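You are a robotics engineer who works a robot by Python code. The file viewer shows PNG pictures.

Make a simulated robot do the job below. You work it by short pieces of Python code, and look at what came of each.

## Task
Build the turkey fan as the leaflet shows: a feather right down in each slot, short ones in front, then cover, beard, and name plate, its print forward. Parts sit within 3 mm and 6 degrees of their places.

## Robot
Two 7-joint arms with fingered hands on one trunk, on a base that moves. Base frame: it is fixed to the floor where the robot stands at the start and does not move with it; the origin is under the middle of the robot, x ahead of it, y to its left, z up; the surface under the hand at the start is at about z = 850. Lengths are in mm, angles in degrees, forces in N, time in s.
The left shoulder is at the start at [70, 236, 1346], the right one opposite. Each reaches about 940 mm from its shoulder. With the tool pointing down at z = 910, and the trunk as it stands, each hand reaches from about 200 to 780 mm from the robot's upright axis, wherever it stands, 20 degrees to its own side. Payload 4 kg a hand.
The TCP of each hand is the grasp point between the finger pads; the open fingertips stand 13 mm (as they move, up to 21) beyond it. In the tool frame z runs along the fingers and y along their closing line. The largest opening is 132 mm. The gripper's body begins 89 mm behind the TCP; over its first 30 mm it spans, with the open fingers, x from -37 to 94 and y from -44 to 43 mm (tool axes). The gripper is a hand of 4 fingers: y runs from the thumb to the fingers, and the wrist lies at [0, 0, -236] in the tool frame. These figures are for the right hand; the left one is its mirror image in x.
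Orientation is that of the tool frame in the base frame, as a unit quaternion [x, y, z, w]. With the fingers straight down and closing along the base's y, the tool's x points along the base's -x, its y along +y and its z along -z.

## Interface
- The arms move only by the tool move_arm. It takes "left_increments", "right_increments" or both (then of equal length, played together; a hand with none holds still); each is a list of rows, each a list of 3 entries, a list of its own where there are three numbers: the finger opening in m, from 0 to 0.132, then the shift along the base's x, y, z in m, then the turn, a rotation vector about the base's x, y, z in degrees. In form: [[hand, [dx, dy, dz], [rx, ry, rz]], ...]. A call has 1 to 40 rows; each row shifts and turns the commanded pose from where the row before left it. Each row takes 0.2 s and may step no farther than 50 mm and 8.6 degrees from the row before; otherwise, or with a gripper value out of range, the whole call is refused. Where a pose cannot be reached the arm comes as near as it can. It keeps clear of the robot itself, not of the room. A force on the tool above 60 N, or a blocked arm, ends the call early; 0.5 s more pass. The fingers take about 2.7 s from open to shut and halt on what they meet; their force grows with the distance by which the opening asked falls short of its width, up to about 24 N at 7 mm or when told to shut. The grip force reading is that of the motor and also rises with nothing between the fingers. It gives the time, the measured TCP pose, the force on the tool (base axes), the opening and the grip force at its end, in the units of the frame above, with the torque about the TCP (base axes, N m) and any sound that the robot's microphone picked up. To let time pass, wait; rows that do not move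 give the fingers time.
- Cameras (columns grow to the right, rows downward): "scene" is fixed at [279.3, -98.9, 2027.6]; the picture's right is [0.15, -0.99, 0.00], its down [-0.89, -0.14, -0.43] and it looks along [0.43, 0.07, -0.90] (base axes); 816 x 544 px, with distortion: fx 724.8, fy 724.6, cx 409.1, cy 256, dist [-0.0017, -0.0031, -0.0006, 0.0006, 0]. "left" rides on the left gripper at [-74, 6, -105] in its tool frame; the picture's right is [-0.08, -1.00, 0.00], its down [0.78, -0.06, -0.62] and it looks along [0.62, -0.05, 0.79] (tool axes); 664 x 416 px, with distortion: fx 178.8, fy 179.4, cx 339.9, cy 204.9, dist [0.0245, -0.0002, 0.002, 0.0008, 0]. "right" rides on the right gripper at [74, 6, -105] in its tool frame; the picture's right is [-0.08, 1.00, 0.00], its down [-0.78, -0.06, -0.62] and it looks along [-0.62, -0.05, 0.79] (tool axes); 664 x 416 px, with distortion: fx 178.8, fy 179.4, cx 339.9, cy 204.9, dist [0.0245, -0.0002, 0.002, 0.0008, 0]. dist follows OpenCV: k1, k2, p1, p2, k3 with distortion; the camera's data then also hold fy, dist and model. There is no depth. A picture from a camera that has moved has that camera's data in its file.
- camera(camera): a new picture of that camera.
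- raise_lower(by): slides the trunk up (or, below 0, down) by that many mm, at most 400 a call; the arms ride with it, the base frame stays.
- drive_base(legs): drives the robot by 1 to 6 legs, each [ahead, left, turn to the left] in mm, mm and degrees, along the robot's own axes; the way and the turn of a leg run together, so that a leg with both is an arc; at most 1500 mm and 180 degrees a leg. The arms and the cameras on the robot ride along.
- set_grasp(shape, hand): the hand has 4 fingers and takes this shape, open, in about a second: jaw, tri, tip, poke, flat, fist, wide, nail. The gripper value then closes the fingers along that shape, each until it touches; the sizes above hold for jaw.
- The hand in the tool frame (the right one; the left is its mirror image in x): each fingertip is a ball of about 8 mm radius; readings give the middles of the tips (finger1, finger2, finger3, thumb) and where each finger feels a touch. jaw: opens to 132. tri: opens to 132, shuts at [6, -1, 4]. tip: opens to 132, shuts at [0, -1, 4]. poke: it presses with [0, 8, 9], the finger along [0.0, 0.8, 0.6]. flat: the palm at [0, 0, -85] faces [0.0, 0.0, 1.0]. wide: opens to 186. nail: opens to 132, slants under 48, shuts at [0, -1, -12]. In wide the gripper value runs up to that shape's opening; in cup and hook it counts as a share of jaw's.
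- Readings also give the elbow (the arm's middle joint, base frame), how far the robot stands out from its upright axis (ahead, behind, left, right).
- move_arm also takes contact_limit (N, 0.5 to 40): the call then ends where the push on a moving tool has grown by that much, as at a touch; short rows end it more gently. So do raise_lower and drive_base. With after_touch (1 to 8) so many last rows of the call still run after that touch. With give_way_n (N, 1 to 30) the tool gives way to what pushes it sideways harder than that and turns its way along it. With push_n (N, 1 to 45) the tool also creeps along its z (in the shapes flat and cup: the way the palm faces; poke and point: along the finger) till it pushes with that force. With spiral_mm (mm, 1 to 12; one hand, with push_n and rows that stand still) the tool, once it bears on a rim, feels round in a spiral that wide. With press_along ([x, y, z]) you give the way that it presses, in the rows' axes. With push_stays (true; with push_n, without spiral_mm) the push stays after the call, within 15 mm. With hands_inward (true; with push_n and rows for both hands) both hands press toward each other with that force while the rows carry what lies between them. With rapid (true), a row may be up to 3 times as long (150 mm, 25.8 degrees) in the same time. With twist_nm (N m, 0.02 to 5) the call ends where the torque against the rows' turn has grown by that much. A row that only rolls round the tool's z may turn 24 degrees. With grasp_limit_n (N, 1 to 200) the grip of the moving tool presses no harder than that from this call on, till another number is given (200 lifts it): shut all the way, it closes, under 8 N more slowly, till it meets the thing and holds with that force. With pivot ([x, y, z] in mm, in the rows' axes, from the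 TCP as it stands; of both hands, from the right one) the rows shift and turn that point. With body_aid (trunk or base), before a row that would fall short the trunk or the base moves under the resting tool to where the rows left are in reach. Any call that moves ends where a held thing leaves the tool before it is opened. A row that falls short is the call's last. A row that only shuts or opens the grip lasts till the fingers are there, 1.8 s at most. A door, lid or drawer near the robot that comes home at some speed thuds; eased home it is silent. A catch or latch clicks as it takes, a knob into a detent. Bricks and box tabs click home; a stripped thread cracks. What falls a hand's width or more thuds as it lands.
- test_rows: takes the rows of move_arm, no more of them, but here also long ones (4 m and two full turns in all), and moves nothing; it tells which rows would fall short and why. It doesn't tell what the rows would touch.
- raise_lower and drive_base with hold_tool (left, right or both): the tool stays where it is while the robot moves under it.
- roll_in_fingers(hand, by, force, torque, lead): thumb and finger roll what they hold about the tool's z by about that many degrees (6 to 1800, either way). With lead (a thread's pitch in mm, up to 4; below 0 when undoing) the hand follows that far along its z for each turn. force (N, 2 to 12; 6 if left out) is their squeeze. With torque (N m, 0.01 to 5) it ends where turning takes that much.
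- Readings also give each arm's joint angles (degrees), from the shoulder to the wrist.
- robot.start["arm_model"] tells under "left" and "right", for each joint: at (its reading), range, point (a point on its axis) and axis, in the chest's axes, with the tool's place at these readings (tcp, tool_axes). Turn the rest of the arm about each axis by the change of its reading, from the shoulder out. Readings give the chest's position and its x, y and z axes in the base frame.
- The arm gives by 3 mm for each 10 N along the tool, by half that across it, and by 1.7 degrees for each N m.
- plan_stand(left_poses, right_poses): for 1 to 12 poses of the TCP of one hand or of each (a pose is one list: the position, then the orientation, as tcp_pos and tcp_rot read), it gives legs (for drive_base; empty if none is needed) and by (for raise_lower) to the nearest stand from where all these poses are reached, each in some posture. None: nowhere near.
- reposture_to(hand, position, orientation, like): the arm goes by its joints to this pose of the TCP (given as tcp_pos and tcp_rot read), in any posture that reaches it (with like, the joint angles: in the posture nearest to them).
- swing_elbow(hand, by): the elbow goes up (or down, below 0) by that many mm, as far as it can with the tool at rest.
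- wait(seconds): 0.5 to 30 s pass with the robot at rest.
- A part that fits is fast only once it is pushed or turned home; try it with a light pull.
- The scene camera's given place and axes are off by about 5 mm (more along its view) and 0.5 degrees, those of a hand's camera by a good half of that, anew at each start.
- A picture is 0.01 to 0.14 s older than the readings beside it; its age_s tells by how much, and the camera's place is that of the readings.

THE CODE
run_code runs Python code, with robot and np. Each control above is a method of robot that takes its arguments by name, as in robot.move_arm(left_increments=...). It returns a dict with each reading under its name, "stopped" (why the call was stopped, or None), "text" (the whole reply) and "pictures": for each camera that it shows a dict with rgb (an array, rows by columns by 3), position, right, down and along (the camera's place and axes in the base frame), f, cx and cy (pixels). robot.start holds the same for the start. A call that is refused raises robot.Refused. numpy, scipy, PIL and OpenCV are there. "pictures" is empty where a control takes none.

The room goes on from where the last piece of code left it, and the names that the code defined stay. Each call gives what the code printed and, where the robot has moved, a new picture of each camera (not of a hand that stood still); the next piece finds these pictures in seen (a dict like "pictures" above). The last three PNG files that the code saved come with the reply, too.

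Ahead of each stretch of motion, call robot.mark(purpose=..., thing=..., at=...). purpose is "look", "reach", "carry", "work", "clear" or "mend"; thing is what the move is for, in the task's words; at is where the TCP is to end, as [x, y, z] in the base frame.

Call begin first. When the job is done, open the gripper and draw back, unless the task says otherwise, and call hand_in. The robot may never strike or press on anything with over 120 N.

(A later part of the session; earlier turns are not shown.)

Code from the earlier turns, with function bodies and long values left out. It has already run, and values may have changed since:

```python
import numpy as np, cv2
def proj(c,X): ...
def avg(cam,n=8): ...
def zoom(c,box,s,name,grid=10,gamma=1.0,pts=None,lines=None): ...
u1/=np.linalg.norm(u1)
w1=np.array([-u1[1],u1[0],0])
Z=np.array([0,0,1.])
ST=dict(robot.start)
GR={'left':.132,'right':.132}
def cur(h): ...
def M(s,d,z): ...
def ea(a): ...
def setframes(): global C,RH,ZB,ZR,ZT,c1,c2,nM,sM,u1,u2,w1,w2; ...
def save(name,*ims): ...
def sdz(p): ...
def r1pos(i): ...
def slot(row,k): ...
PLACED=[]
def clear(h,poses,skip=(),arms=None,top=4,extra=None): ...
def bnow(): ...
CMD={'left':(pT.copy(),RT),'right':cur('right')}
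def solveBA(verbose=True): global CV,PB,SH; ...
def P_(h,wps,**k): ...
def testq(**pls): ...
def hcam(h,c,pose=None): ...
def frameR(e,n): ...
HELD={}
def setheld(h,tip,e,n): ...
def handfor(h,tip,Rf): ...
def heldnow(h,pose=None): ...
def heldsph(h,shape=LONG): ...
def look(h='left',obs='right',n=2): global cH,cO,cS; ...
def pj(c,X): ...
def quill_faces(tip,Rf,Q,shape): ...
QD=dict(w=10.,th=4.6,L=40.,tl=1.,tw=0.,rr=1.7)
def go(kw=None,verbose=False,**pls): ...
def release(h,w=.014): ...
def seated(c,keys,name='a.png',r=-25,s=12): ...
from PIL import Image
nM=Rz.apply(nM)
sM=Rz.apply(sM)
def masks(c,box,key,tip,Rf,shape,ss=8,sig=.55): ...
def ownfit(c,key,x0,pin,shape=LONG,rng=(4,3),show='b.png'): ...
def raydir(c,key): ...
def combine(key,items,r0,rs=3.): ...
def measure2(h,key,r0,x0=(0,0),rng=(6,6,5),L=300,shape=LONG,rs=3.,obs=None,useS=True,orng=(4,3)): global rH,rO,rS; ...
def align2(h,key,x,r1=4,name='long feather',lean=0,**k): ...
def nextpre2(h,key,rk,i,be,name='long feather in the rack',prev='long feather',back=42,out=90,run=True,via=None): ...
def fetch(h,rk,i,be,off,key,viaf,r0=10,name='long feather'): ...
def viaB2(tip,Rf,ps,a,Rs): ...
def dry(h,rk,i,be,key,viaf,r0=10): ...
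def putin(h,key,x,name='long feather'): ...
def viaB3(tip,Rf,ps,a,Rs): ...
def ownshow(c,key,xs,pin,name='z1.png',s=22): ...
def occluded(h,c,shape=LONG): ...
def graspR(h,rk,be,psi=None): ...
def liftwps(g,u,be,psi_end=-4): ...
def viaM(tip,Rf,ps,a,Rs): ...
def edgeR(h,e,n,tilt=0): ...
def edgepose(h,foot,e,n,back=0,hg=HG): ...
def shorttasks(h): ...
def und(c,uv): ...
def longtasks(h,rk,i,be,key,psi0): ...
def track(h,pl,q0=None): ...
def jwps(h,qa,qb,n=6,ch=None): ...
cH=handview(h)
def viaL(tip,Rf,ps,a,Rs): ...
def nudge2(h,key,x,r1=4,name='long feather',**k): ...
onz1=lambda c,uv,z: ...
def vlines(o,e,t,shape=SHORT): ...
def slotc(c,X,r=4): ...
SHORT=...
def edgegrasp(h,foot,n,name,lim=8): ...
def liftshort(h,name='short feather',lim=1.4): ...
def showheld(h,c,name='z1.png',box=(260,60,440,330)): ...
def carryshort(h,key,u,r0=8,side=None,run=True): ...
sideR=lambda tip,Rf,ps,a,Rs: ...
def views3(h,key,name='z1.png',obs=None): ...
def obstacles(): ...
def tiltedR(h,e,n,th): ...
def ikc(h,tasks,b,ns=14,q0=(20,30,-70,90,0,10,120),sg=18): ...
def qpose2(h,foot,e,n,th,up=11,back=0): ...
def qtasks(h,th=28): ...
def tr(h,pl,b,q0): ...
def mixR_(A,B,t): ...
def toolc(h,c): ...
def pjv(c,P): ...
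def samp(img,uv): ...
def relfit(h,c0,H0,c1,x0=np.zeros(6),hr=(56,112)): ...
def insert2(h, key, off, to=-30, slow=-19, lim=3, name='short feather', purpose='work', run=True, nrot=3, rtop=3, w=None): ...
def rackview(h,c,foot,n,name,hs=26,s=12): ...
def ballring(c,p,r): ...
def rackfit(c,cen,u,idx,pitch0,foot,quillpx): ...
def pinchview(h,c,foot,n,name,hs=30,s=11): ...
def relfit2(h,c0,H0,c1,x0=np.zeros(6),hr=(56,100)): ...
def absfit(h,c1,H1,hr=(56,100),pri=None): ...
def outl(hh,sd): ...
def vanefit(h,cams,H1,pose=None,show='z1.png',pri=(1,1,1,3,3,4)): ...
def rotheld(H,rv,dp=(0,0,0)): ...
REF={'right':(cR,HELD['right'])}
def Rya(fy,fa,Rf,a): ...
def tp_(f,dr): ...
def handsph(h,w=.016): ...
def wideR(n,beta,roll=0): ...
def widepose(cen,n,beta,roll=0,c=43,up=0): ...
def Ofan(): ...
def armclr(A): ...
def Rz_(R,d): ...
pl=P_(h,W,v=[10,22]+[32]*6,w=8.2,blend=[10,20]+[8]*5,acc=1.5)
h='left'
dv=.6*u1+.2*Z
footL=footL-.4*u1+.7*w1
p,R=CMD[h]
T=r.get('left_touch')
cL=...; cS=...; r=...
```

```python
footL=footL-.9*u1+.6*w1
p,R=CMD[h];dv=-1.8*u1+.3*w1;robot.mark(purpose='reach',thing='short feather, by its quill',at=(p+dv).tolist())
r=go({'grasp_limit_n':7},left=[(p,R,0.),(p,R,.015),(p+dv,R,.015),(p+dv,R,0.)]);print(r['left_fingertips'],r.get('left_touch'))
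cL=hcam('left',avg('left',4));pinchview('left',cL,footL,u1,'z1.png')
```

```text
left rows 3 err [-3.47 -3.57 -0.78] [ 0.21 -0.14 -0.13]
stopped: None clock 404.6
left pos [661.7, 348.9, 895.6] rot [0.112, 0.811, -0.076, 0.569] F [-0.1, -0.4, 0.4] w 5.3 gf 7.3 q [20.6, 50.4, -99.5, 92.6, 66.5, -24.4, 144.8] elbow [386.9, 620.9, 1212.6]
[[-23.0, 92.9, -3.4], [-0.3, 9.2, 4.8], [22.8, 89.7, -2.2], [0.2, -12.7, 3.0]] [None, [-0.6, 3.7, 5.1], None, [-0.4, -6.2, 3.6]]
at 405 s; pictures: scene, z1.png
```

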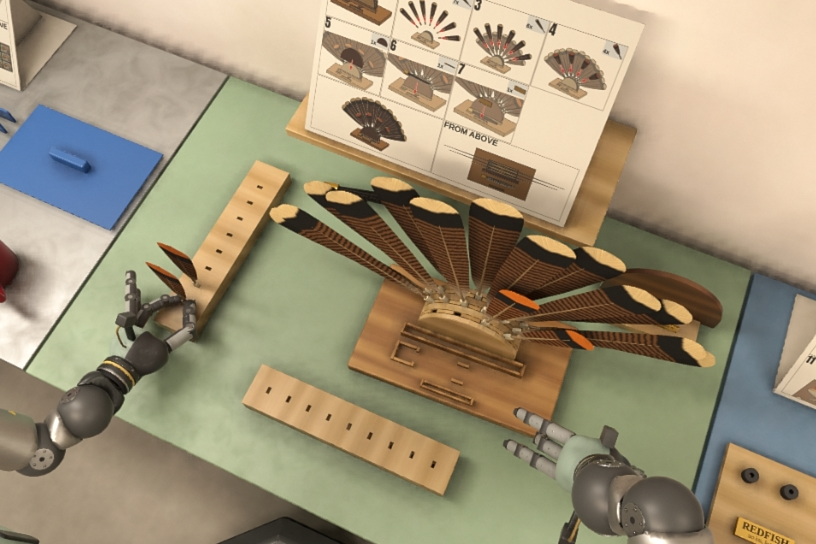

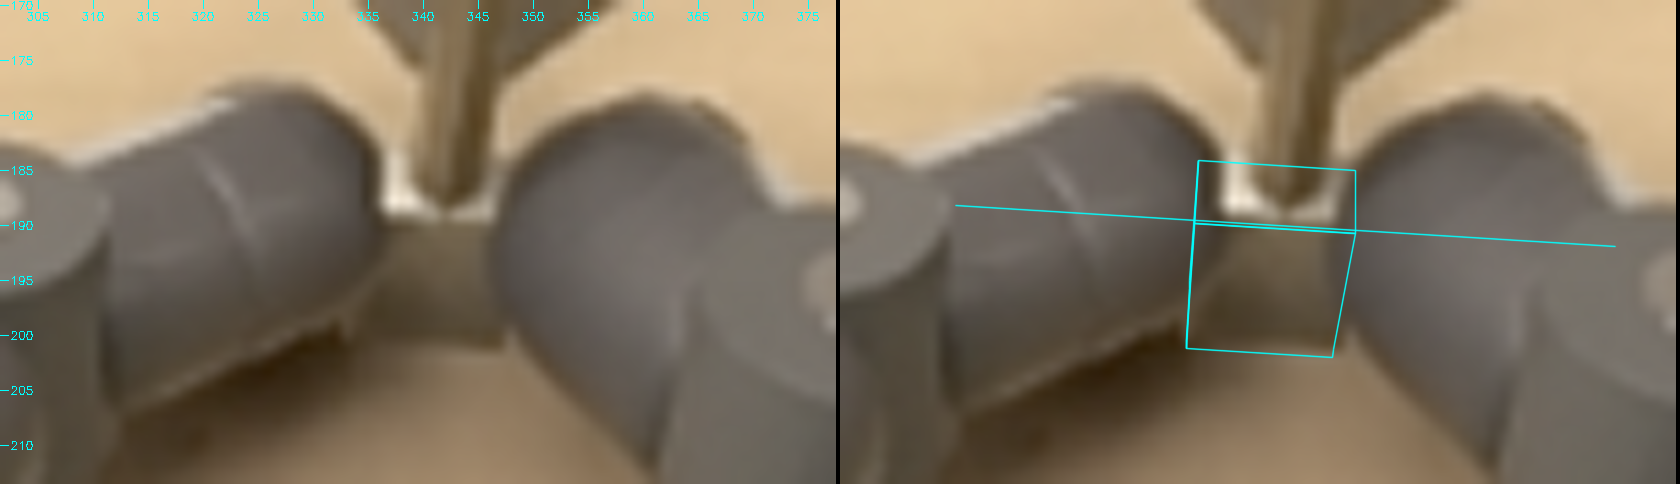

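```python
footL=footL+.6*u1-.4*w1
setheld('left',footL-Z*25.5,Z,u1);HL0=HELD['left'];print(HL0[0])
r=liftshort('left');print(r['left_fingertips'])
cL=hcam('left',avg('left',4));s=avg('scene',4);cS=dict(CV['S'],rgb=s['rgb'],f32=s['f32'])
showheld('left',cL,'z2.png',box=(230,0,450,260))
Ho=vanefit('left',[cL,cS],HL0,show='z3.png');print(Ho[0])
```

```text
[34.32 -0.4  17.32]
left rows 8 err [-1.37 -2.47 -1.58] [ 0.21 -0.14 -0.13]
stopped: None clock 407.3
left pos [663.8, 350.0, 925.8] rot [0.112, 0.811, -0.076, 0.569] F [0.3, -1.4, -0.1] w 5.2 gf 6.6 q [21.3, 54.0, -98.6, 99.6, 66.4, -25.7, 141.4] elbow [389.6, 635.0, 1230.7]
touch [None, [-0.2, 3.9, 4.3], None, [0.2, -5.4, 3.6]]
[[-22.9, 82.0, 2.1], [-0.3, 9.2, 4.8], [23.2, 87.4, -0.6], [0.2, -12.7, 3.0]]
n [15, 28] x [ 1.22 -0.15  0.96 -0.11 -0.42 -2.56  0.51] sd [0.35 0.37 0.61 0.32 0.21 0.3  0.67] rms 0.45
[32.91 -0.63 18.39]
at 407 s; pictures: scene, left, z2.png, z3.png
```

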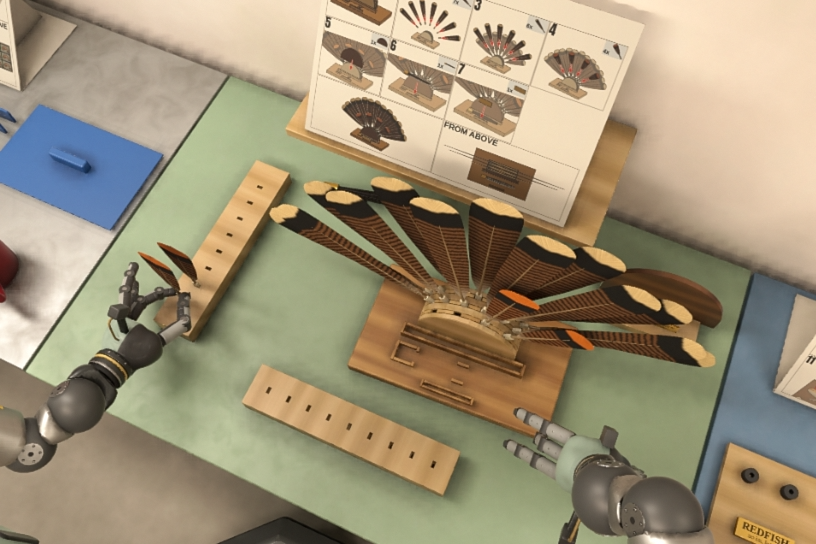

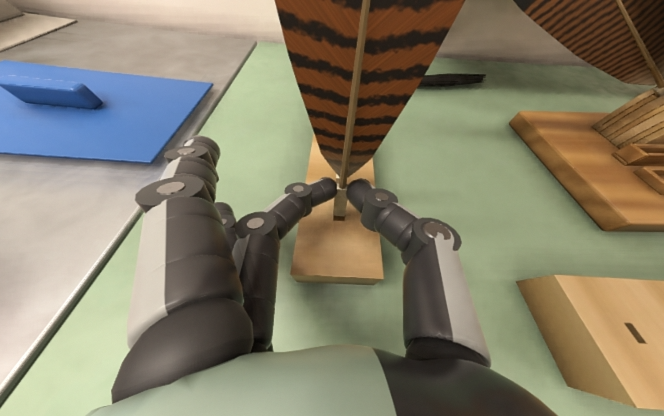

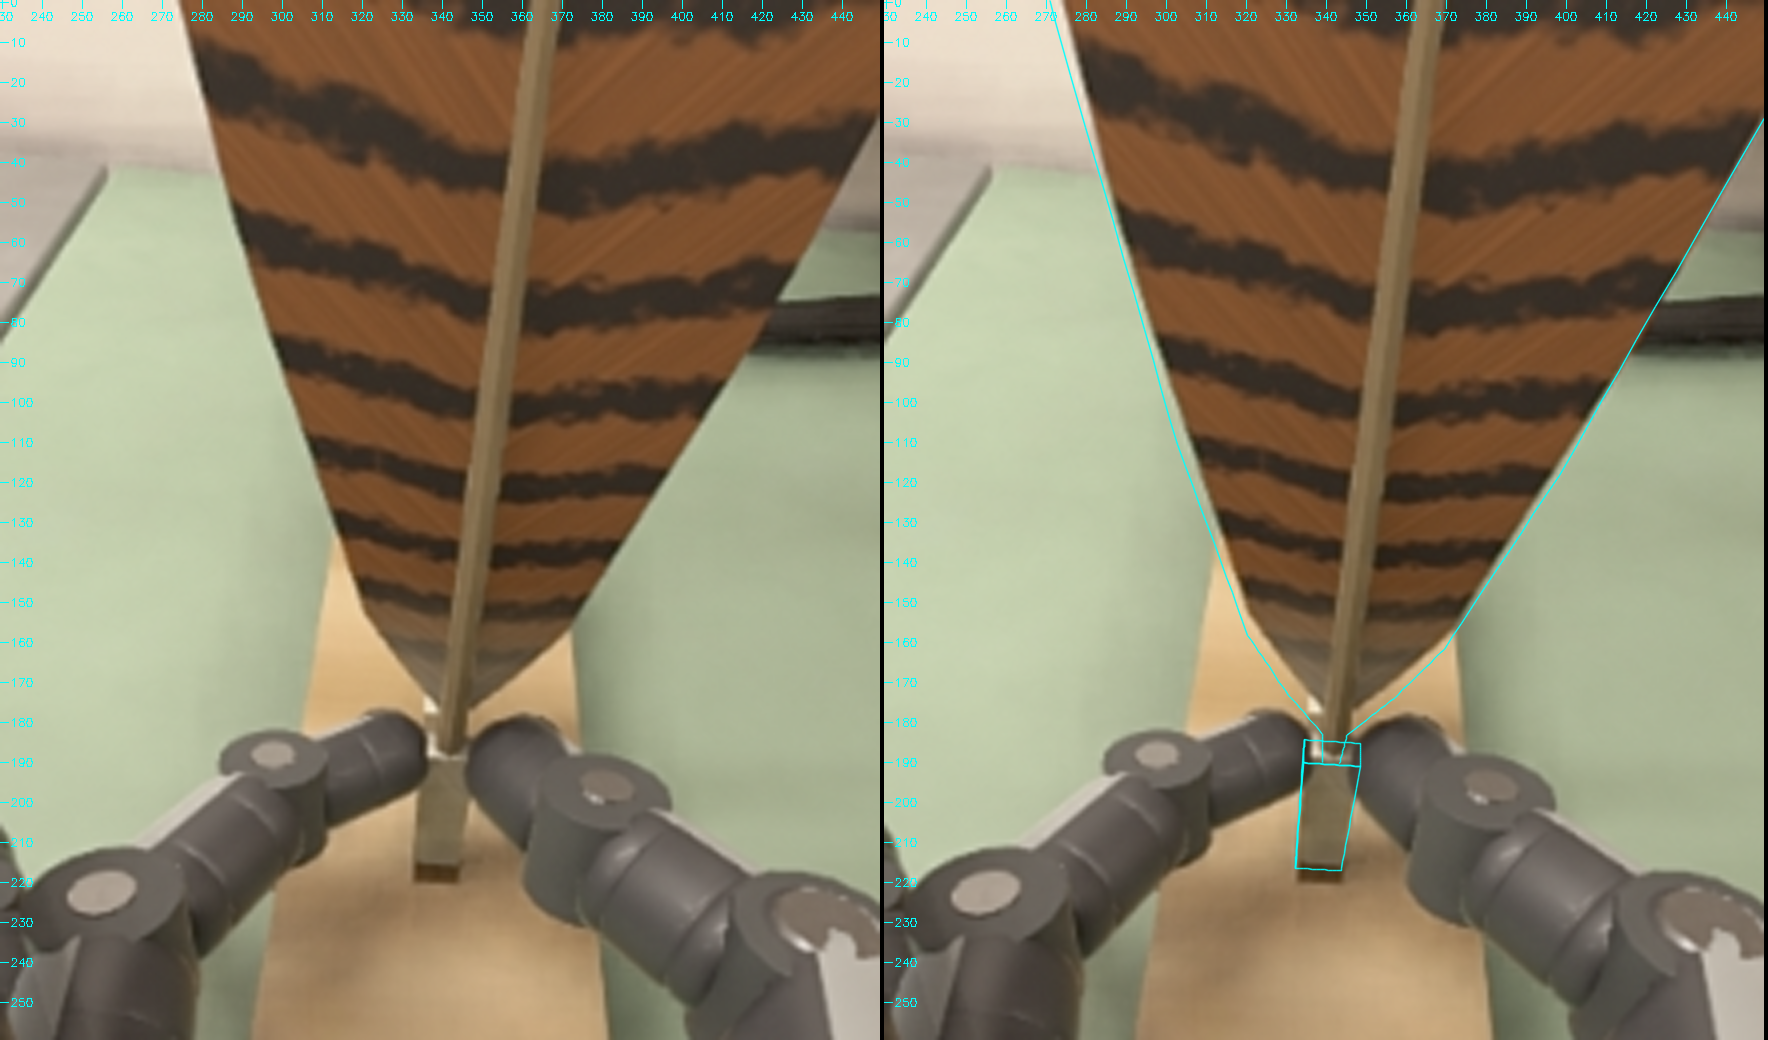

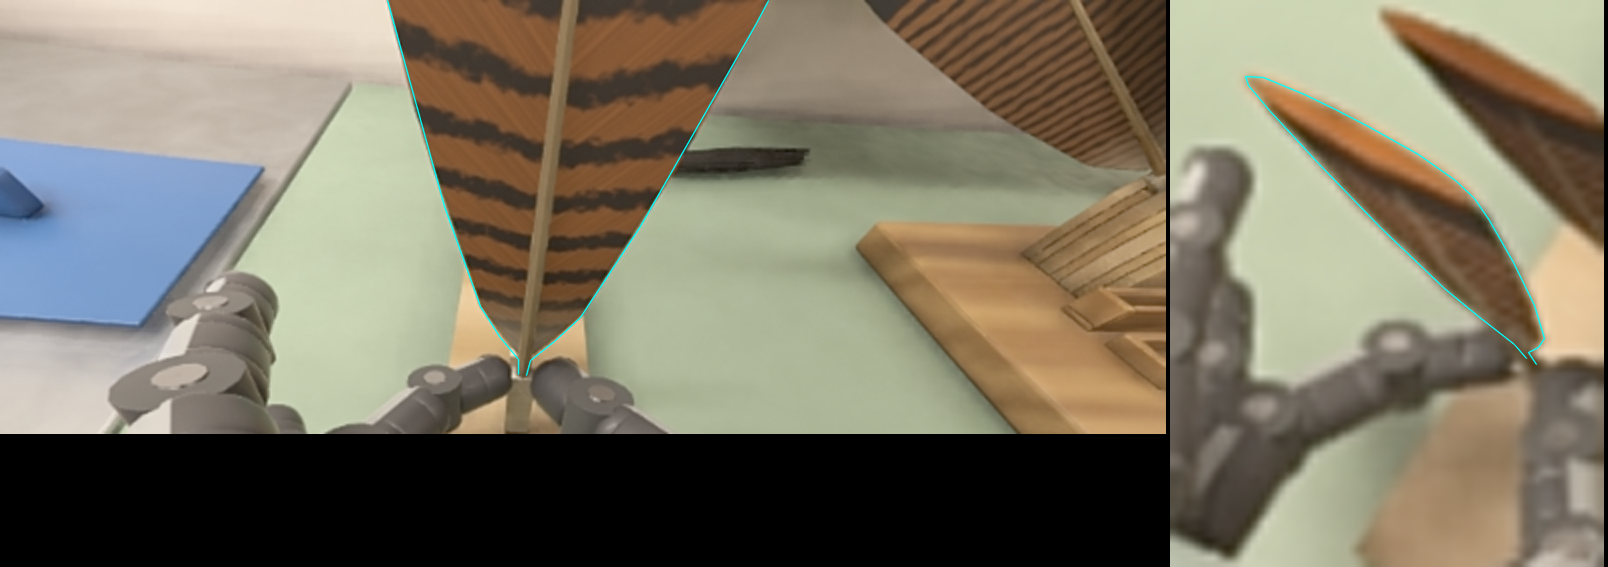

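```python
h='left';HELD[h]=rotheld(HL0,[-.1,-.3,-2.5],(1.0,-.3,.5));REF[h]=(cL,HELD[h]);INR1=[1]
key=('f',.5);ps,a=slot(*key);Rs=frameR(ea(a),nM);tip,Rf=heldnow(h);print(sdz(tip),sdz(ps))
via=[(tip+Z*26-u1*12,Rf),(M(330,-160,965),Rya(.4,.2,Rf,a)),(M(110,-112,1000),Rya(.9,.7,Rf,a)),(ps+ea(a)*24-nM*30,Rs),(ps+ea(a)*15-nM*2,Rs),(ps+ea(a)*6,Rs)]
W=[handfor(h,*x) for x in via]
pl=P_(h,W,v=[16,40,40,26,13,9],w=6.5,blend=[14,70,45,18,12,6],acc=1.5)
print(len(pl));A=track(h,pl);clear(h,[(p,R,.010) for p,R,_ in pl[2:-4]],extra=heldsph(h,SHORT),top=6,arms=A[2:-4])
fin=[handfor(h,ps+ea(a)*r_,Rs)+(.01,) for r_ in(6,-5,-15,-25)];A=track(h,pl+fin);clear(h,fin,arms=A[-4:],top=8)
print(testq(left=pl+fin))
```

```text
[ 468.14 -147.08  889.71] [ 21.76 -35.86 976.15]
21
left track margins [19, 20, 19, 18, 16, 14, 13, 13, 14, 15, 16, 17, 18, 17, 14, 10, 8, 7, 8, 8, 8] end q [ 19. -15. -65.  65.  60. -28. 115.]
left clear [('rack1', 23.5, 0, 131), ('hub', 29.0, 14, 131), ('r1_1', 30.6, 4, 0), ('m0.5', 37.4, 14, 45), ('m1.5', 39.7, 14, 0), ('m2.5', 40.6, 14, 0)]
left track margins [19, 20, 19, 18, 16, 14, 13, 13, 14, 15, 16, 17, 18, 17, 14, 10, 8, 7, 8, 8, 8, 8, 8, 7, 7] end q [ 22. -16. -69.  56.  59. -28. 124.]
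left clear [('hub', 2.7, 3, 45), ('m0.5', 9.4, 2, 45), ('m2.5', 10.5, 3, 0), ('f-0.5', 13.1, 3, 50), ('m1.5', 13.9, 3, 15), ('m-0.5', 20.9, 3, 46), ('b0', 27.9, 3, 45), ('b2', 28.3, 0, 0)]
["left hand would fall short: row 16 (row 16: the arm would meet the robot's body; short by 22.0 mm and 1.0 degrees; another posture of the arm reaches the last pose; with body_aid the robot looks for a place from which the rows are in reach)"]
False
at 407 s; pictures: scene
```

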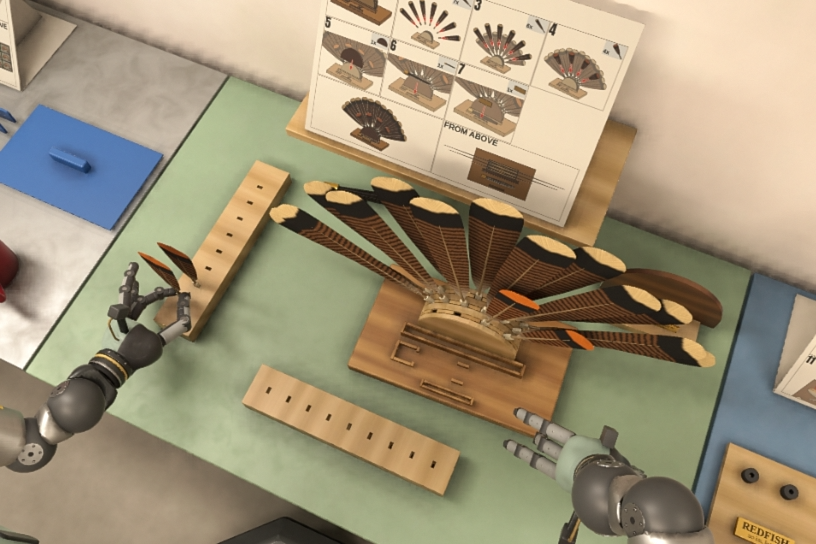

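```python
for v3,b3,vs in[((130,-100,1000),22,[16,40,34,20,12,9]),((150,-95,1005),18,[16,40,34,18,12,9])]:
    via=[(tip+Z*26-u1*12,Rf),(M(330,-150,965),Rya(.4,.3,Rf,a)),(M(*v3),Rya(.9,.9,Rf,a)),(ps+ea(a)*22-nM*b3,Rs),(ps+ea(a)*14-nM*2,Rs),(ps+ea(a)*6,Rs)]
    W=[handfor(h,*x) for x in via]
    pl=P_(h,W,v=vs,w=6.5,blend=[14,70,45,14,10,6],acc=1.5)
    print(len(pl));A=track(h,pl);clear(h,[(p,R,.010) for p,R,_ in pl[2:-4]],extra=heldsph(h,SHORT),top=6,arms=A[2:-4])
    ok=testq(left=pl+fin[1:])
    if ok:break
```

```text
22
left track margins [19, 20, 19, 18, 16, 15, 14, 14, 15, 16, 17, 18, 19, 20, 19, 16, 13, 10, 8, 8, 8, 8] end q [ 19. -15. -65.  65.  60. -29. 115.]
left clear [('r1_1', 23.5, 4, 0), ('rack1', 24.4, 0, 131), ('hub', 30.8, 15, 131), ('m0.5', 36.9, 15, 45), ('m1.5', 38.2, 15, 15), ('m2.5', 38.5, 15, 0)]
['every row is in reach']
at 407 s; pictures: scene
```

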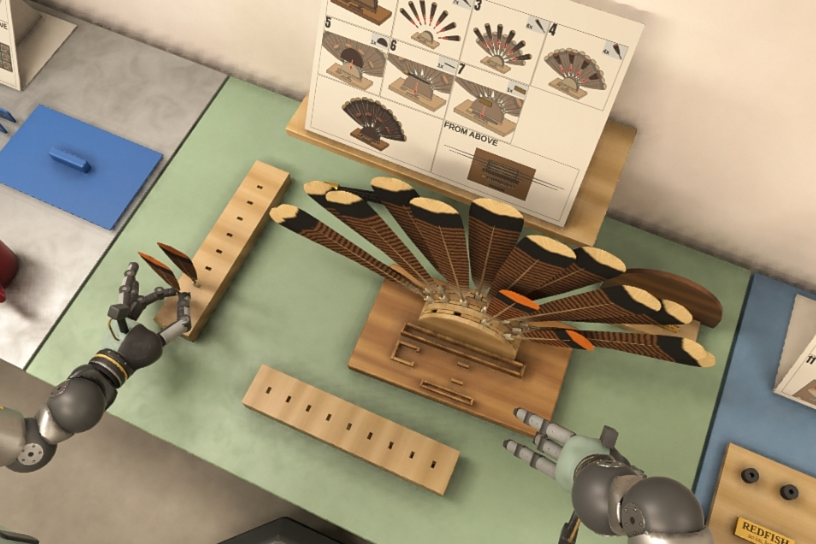

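```python
robot.mark(purpose='carry',thing='short feather, over its front-row slot',at=pl[-1][0].tolist());r=go(left=pl);print(r['left_touch'],r['left_fingertips'])
look('left',None,5)
Hr=relfit2(h,*REF[h],cH);tip,Rf=heldnow(h);print(HELD[h][0],Hr[0])
views3('left',key,'z1.png')
```

```text
left rows 21 err [-1.69 -1.87 -0.68] [ 0.25  0.05 -0.13]
stopped: None clock 412.6
left pos [681.7, -98.9, 1017.6] rot [-0.003, 0.821, -0.15, 0.551] F [0.4, -0.9, -0.1] w 5.4 gf 7.1 q [32.0, -9.4, -86.7, 64.1, 66.1, -47.4, 131.2] elbow [403.1, 272.0, 1154.6]
[None, [-0.2, 4.1, 5.7], None, [-0.7, -7.4, 4.1]] [[-22.9, 82.0, 2.1], [-0.3, 9.2, 4.8], [23.2, 87.4, -0.6], [0.2, -12.7, 3.0]]
rel [ 0.02 -0.1   0.23  0.82 -0.13 -0.31] rms 0.3594952652221523
[33.44 -0.77 18.27] [33.43 -1.21 18.57]
at 413 s; pictures: scene, left, z1.png
```

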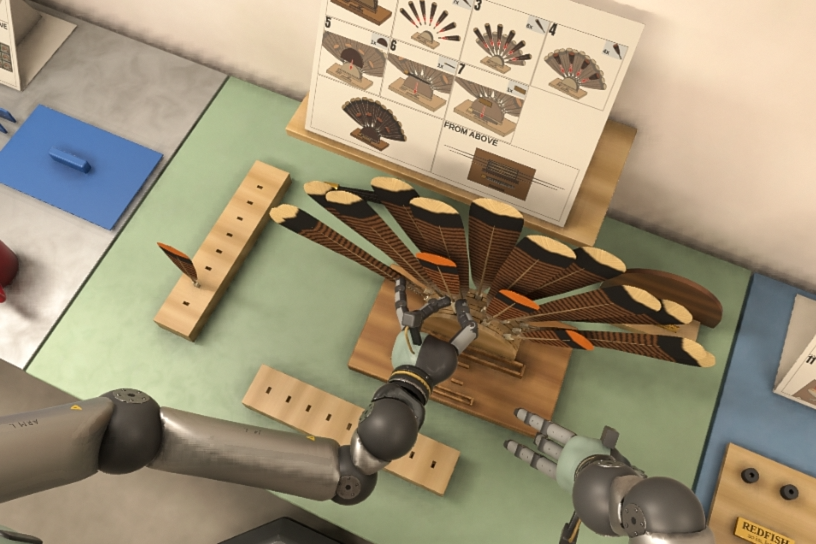

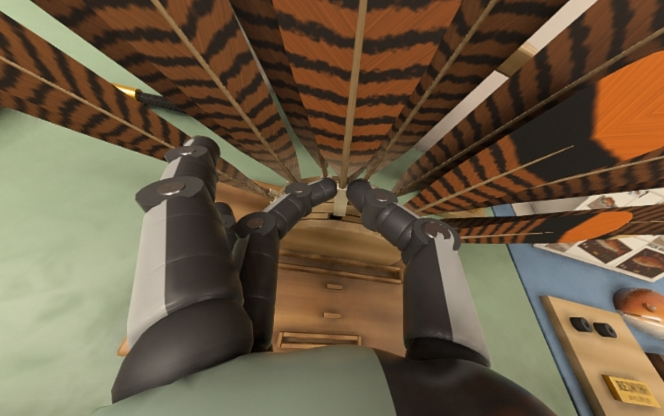

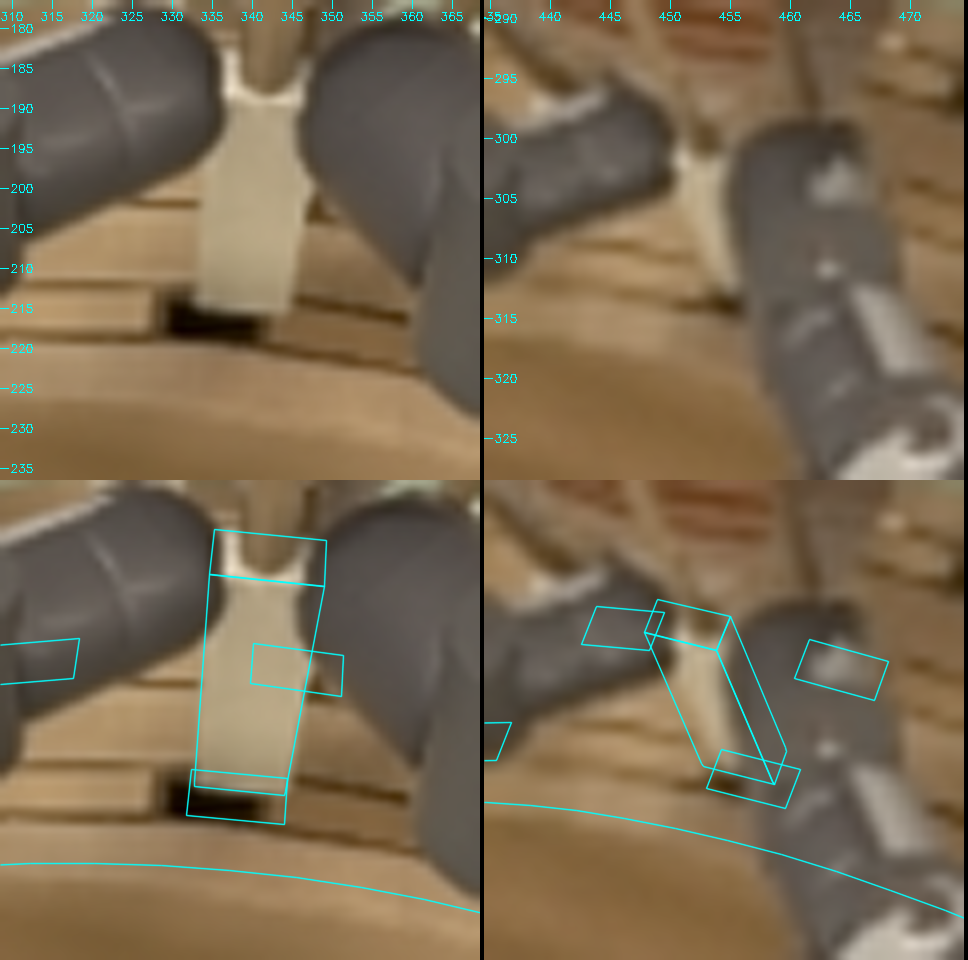

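```python
r=insert2('left',key,(-2.8,-.2,0),nrot=1,rtop=3.5)
look('left',None,4);views3('left',key,'z1.png')
```

```text
left track margins [14, 14, 14, 14, 14, 14, 13, 13, 12, 12, 12, 12, 12, 12] end q [ 30. -11. -86.  57.  62. -43. 138.]
left clear [('hub', 2.0, 13, 45), ('m0.5', 9.1, 9, 45), ('m2.5', 10.3, 11, 0), ('m1.5', 12.6, 13, 15), ('f-0.5', 14.8, 13, 50), ('m-0.5', 22.4, 13, 46)]
left rows 17 err [-1.44 -0.37  1.84] [ 0.14 -0.1  -0.18]
stopped: stopped in row 17 (left hand): the force on the tool changed by as much as was asked; the commanded pose now lies on the row's line, as far along as the tool got clock 416.5
left pos [680.8, -103.8, 984.6] rot [-0.003, 0.82, -0.151, 0.552] F [2.2, 0.9, 2.9] w 5.3 gf 6.6 q [33.6, -10.9, -92.7, 56.0, 62.0, -48.5, 143.0] elbow [407.1, 261.8, 1165.8]
tip r by arm -28.4 by cmd -28.4 [None, [0.5, 4.1, 5.6], None, [0.5, -5.9, 4.0]] 5.3
at 417 s; pictures: scene, left, z1.png
```

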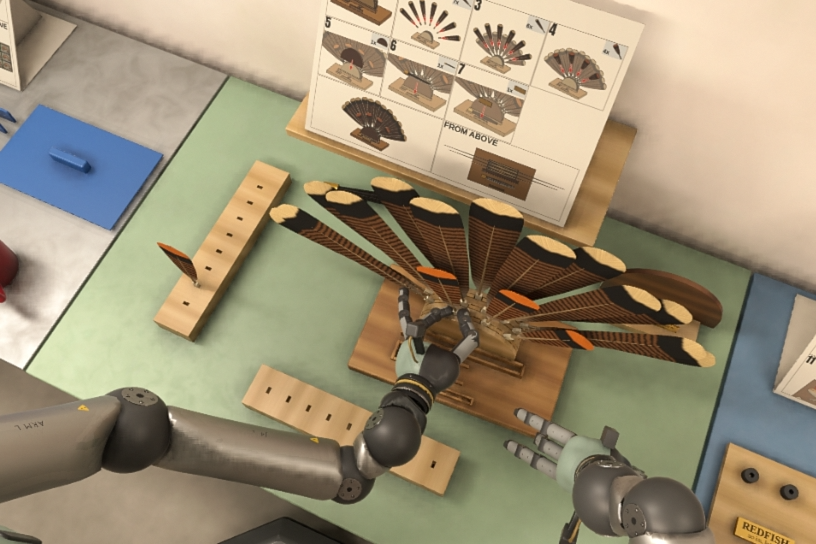

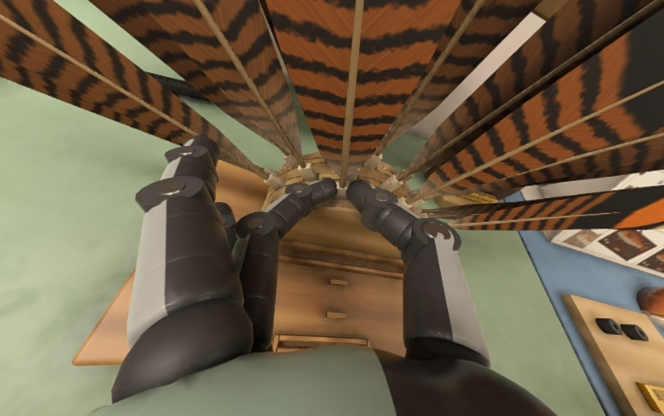

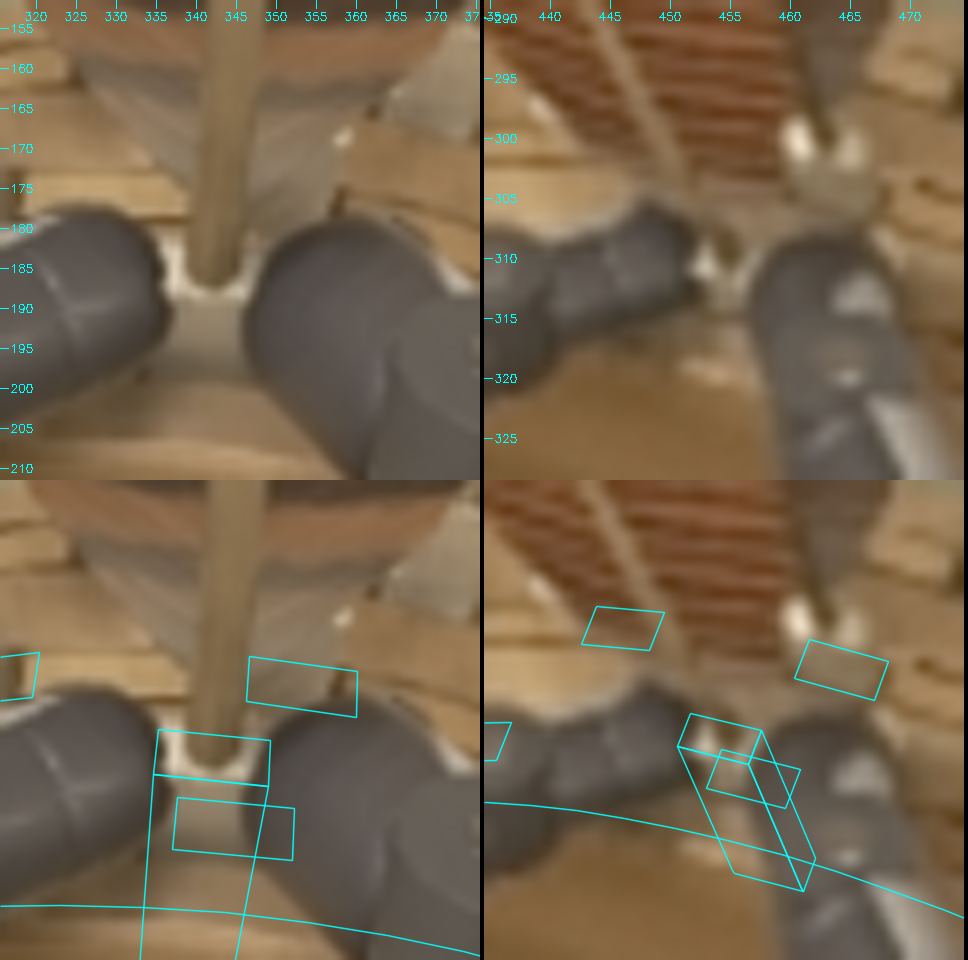

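```python
PLACED.append(key) if isinstance(PLACED,list) else PLACED.add(key)
h='left';p,R=CMD[h];zt=R.apply([0,0,1]);THL=31
footL=r1pos(1)+.0*u1+2.0*w1
preL=qpose2('left',footL,Z,u1,THL,11.5,32)
g0=GR[h];GR[h]=.02
W=[(p-zt*20+Z*2+sM*1,R,.024),(p-zt*48+Z*10+sM*22,R,.026),(M(290,-150,990),mixR_(R,preL[1],.6),.026),(qpose2('left',footL,Z,u1,THL,11.5,85)[0],preL[1],.026),preL+(.024,)]
pl=P_(h,W,v=[11,20,40,38,16],w=7,blend=[10,20,60,30],acc=1.5);GR[h]=g0
A=track(h,pl);clear(h,pl[3:],arms=A[3:],top=6);print(len(pl),testq(left=pl))
```

```text
left track margins [12, 12, 13, 14, 12, 7, 6, 7, 9, 11, 14, 18, 22, 25, 28, 28, 30, 33, 32, 31, 31] end q [  5.  56. -68. 105.  40. -30. 141.]
left clear [('f0.5', 16.9, 0, 45), ('hub', 17.6, 0, 45), ('rack1', 18.5, 17, 45), ('r1_1', 19.6, 17, 45), ('f-0.5', 31.2, 0, 48), ('m0.5', 32.8, 0, 45)]
['every row is in reach']
21 True
at 417 s; pictures: scene
```

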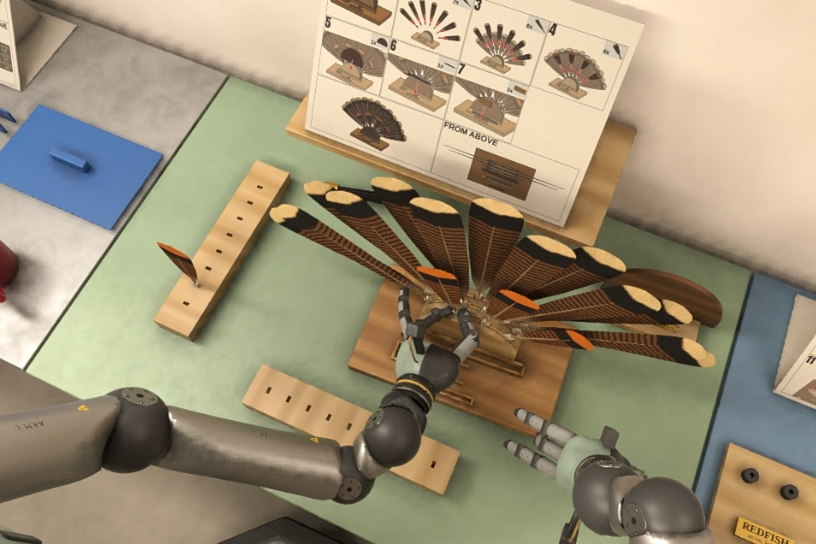

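```python
robot.mark(purpose='clear',thing='short feather',at=W[1][0].tolist())
release('left',.02);pl[0]=(pl[0][0],pl[0][1],.02)
robot.mark(purpose='reach',thing='last short feather',at=pl[-1][0].tolist())
r=go(left=pl);print(r['left_fingertips'])
look('left',None,6);cL=cH
def rackview(h,c,foot,n,name,hs=26,s=12):
    Rf=frameR(Z,n);u=proj(c,foot+Z*8);b=(int(u[0])-hs,int(u[1])-hs,int(u[0])+hs,int(u[1])+hs);zoom(c,b,s,name,5,gamma=.75);i0=np.array(Image.open(name))
    Ls=[pj(c,f_[2]+[f_[2][0]]) for f_ in quill_faces(foot,Rf,dict(QD,L=14.2),None) if f_[1]@(c['position']-f_[2][0])>0]
    zoom(c,b,s,name,0,gamma=.75,lines=Ls);save(name,i0,np.array(Image.open(name)))
rackview('left',cL,footL,u1,'z1.png');rackfit(cL,c1+2*w1,u1,[0],-126,footL,None)
seated(cS,[('f',-1.5),('f',-.5),('f',.5),('m',.5)],'z2.png')
```

```text
open 21.3 [-0.9, -0.4, 0.1] []
left rows 20 err [-2.91 -3.22  0.59] [ 0.3  -0.17  0.15]
stopped: None clock 423.1
left pos [671.6, 347.3, 914.5] rot [0.117, 0.862, -0.063, 0.489] F [0.1, -1.4, -0.5] w 24.3 gf 0.0 q [6.0, 56.3, -69.9, 106.1, 42.2, -31.0, 139.8] elbow [348.0, 657.8, 1228.5]
[[-22.7, 102.3, -12.1], [-0.2, 19.7, 4.8], [23.1, 103.4, -11.7], [-0.5, -21.7, 3.5]]
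slot px offs [array([-0.4, -0.7])]
edge -35 10 0.34; edge -35 20 0.28; edge -35 30 0.48; edge 35 0 0.39; edge 35 10 0.5; edge 35 20 0.7; edge 35 30 0.59; depths [(('f', -1.5), -24.2), (('f', -0.5), -24.4), (('f', 0.5), -22.0), (('m', 0.5), -16.4)]
at 423 s; pictures: scene, left, z1.png, z2.png
```

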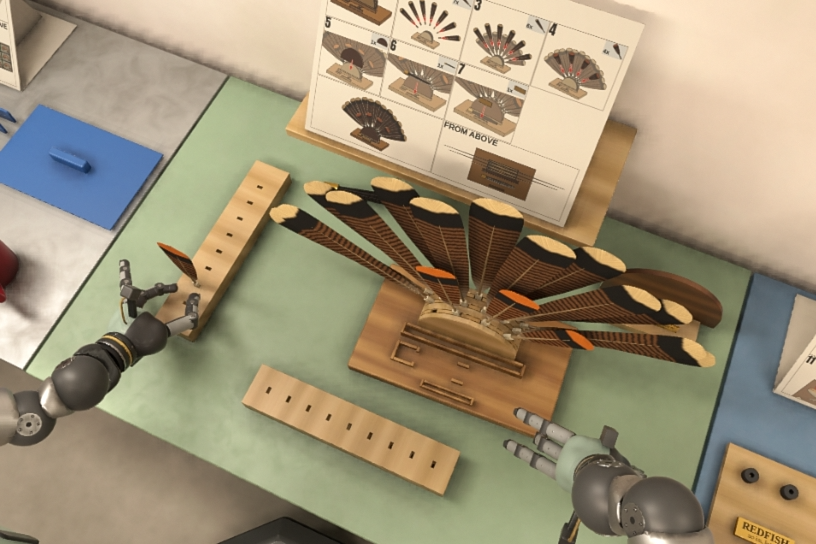

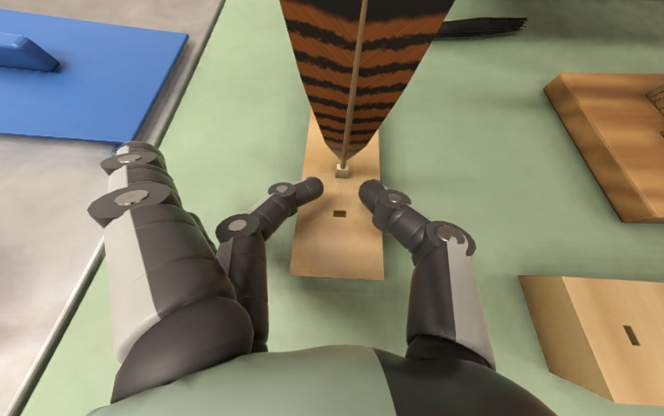

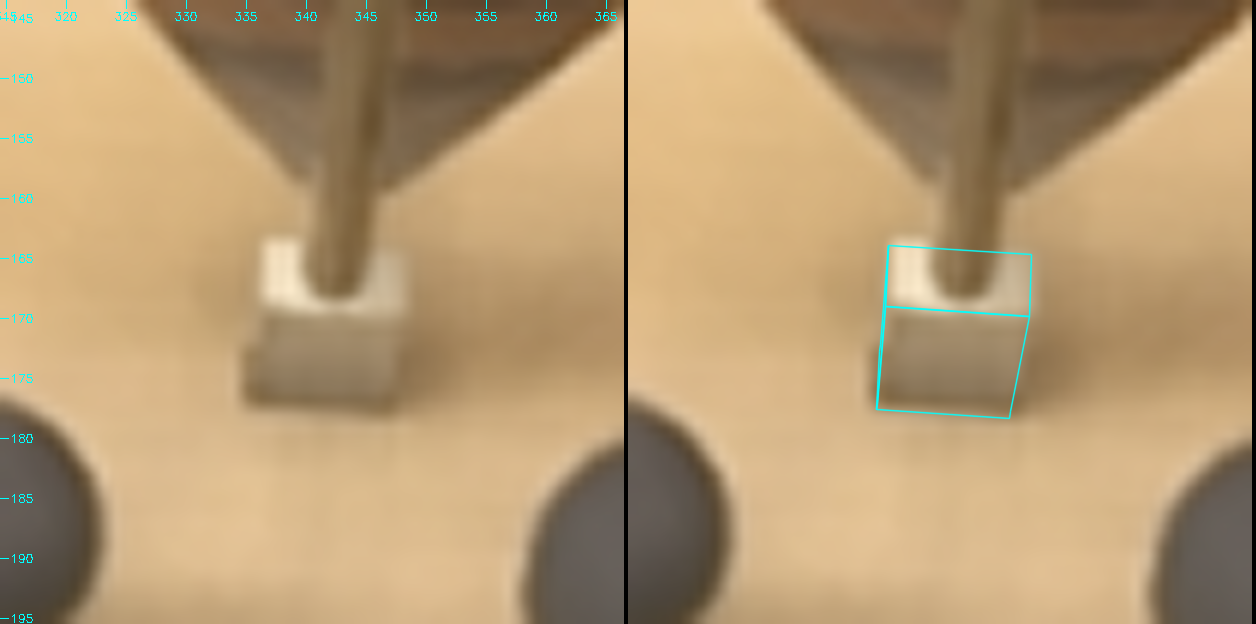

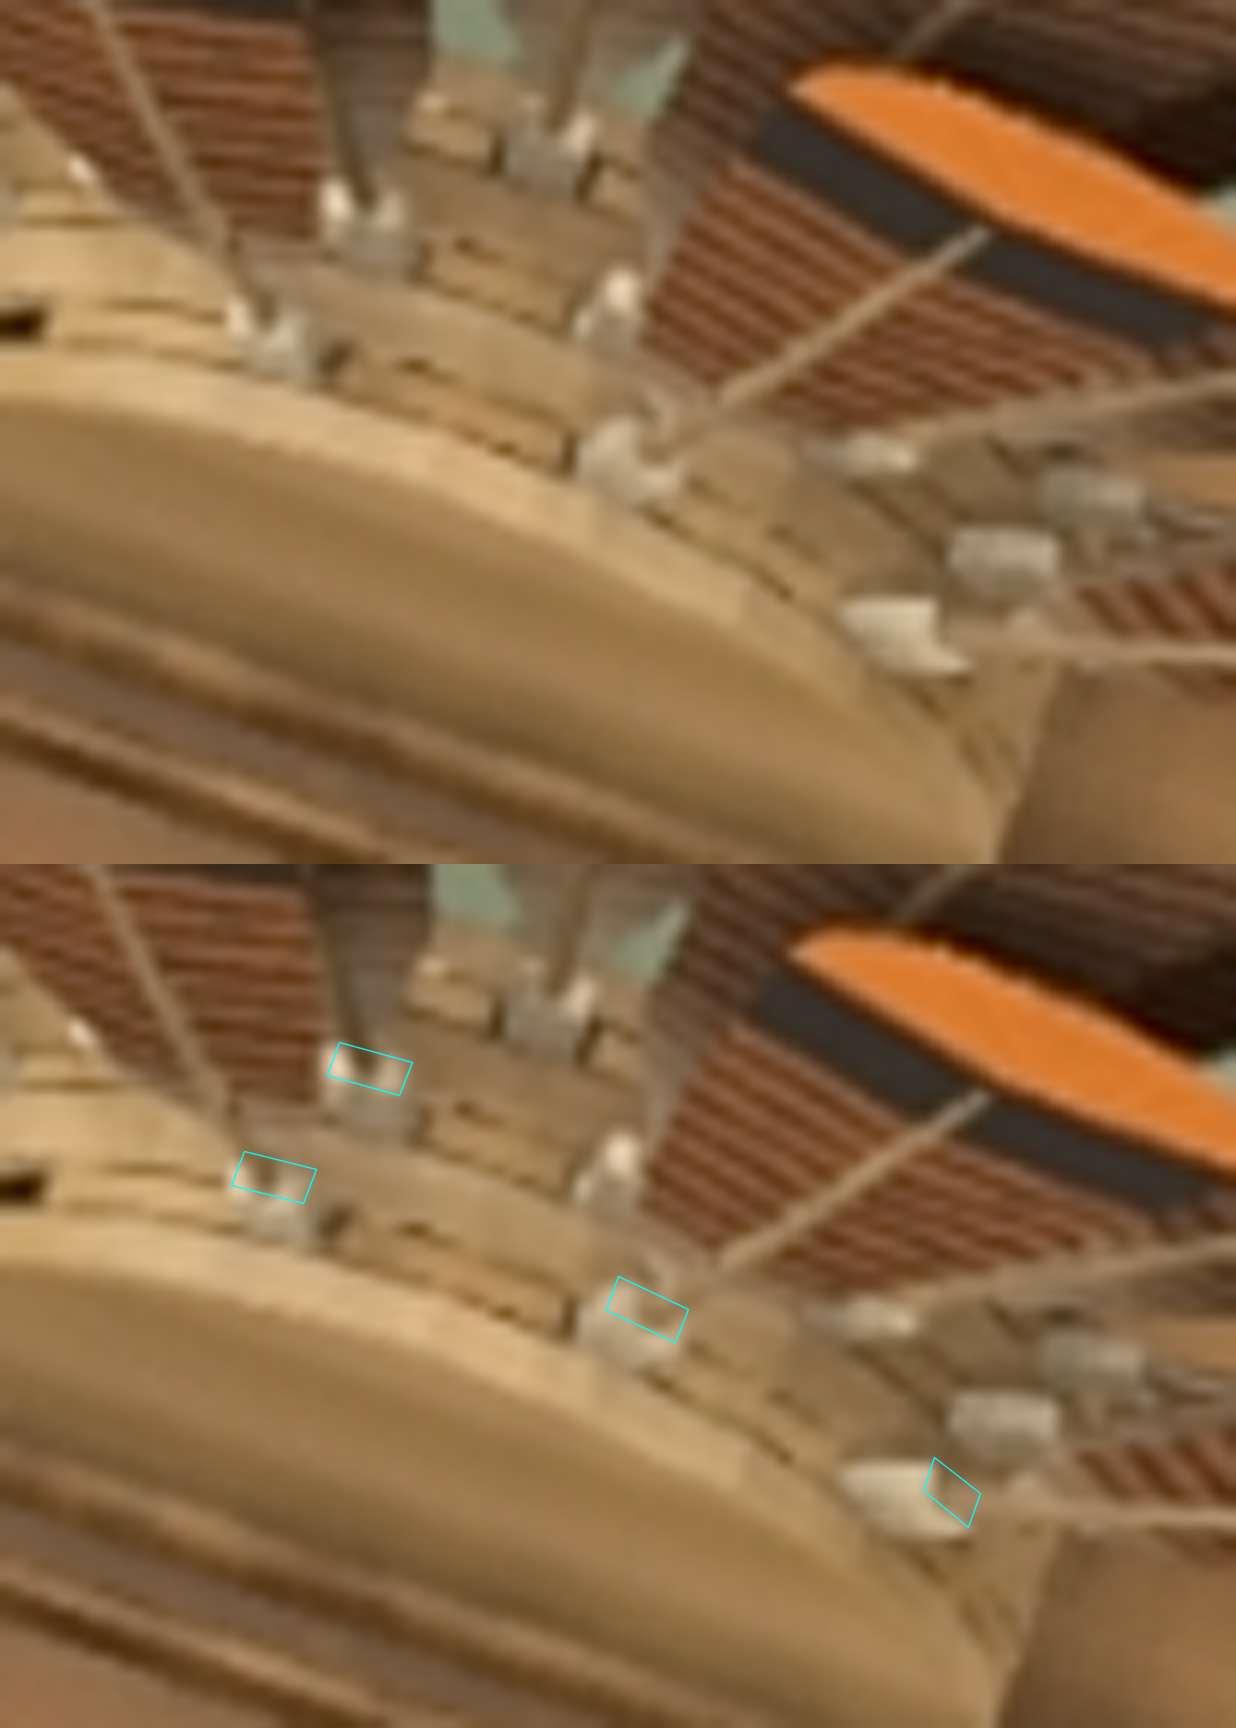

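```python
gL=qpose2('left',footL,Z,u1,THL,11.8,-.2)
plL=P_('left',[gL+(.019,)],n=6,acc=2)
robot.mark(purpose='reach',thing='last short feather, by its quill',at=gL[0].tolist())
r=go({'contact_limit':3},left=plL);print(r['left_fingertips'],r.get('left_touch'))
cL=hcam('left',avg('left',6));pinchview('left',cL,footL,u1,'z1.png')
```

```text
left rows 6 err [-2.12 -0.98 -1.43] [ 0.27 -0.07 -0.01]
stopped: None clock 425.1
left pos [699.0, 342.2, 896.2] rot [0.118, 0.862, -0.064, 0.488] F [-0.1, -0.1, 0.0] w 18.1 gf 0.0 q [8.3, 53.2, -68.4, 100.1, 37.5, -29.6, 142.5] elbow [356.0, 641.9, 1214.9]
[[-22.8, 102.5, -13.1], [-0.2, 18.1, 5.4], [22.9, 101.3, -11.1], [-0.1, -19.7, 3.6]] None
at 425 s; pictures: scene, left, z1.png
```

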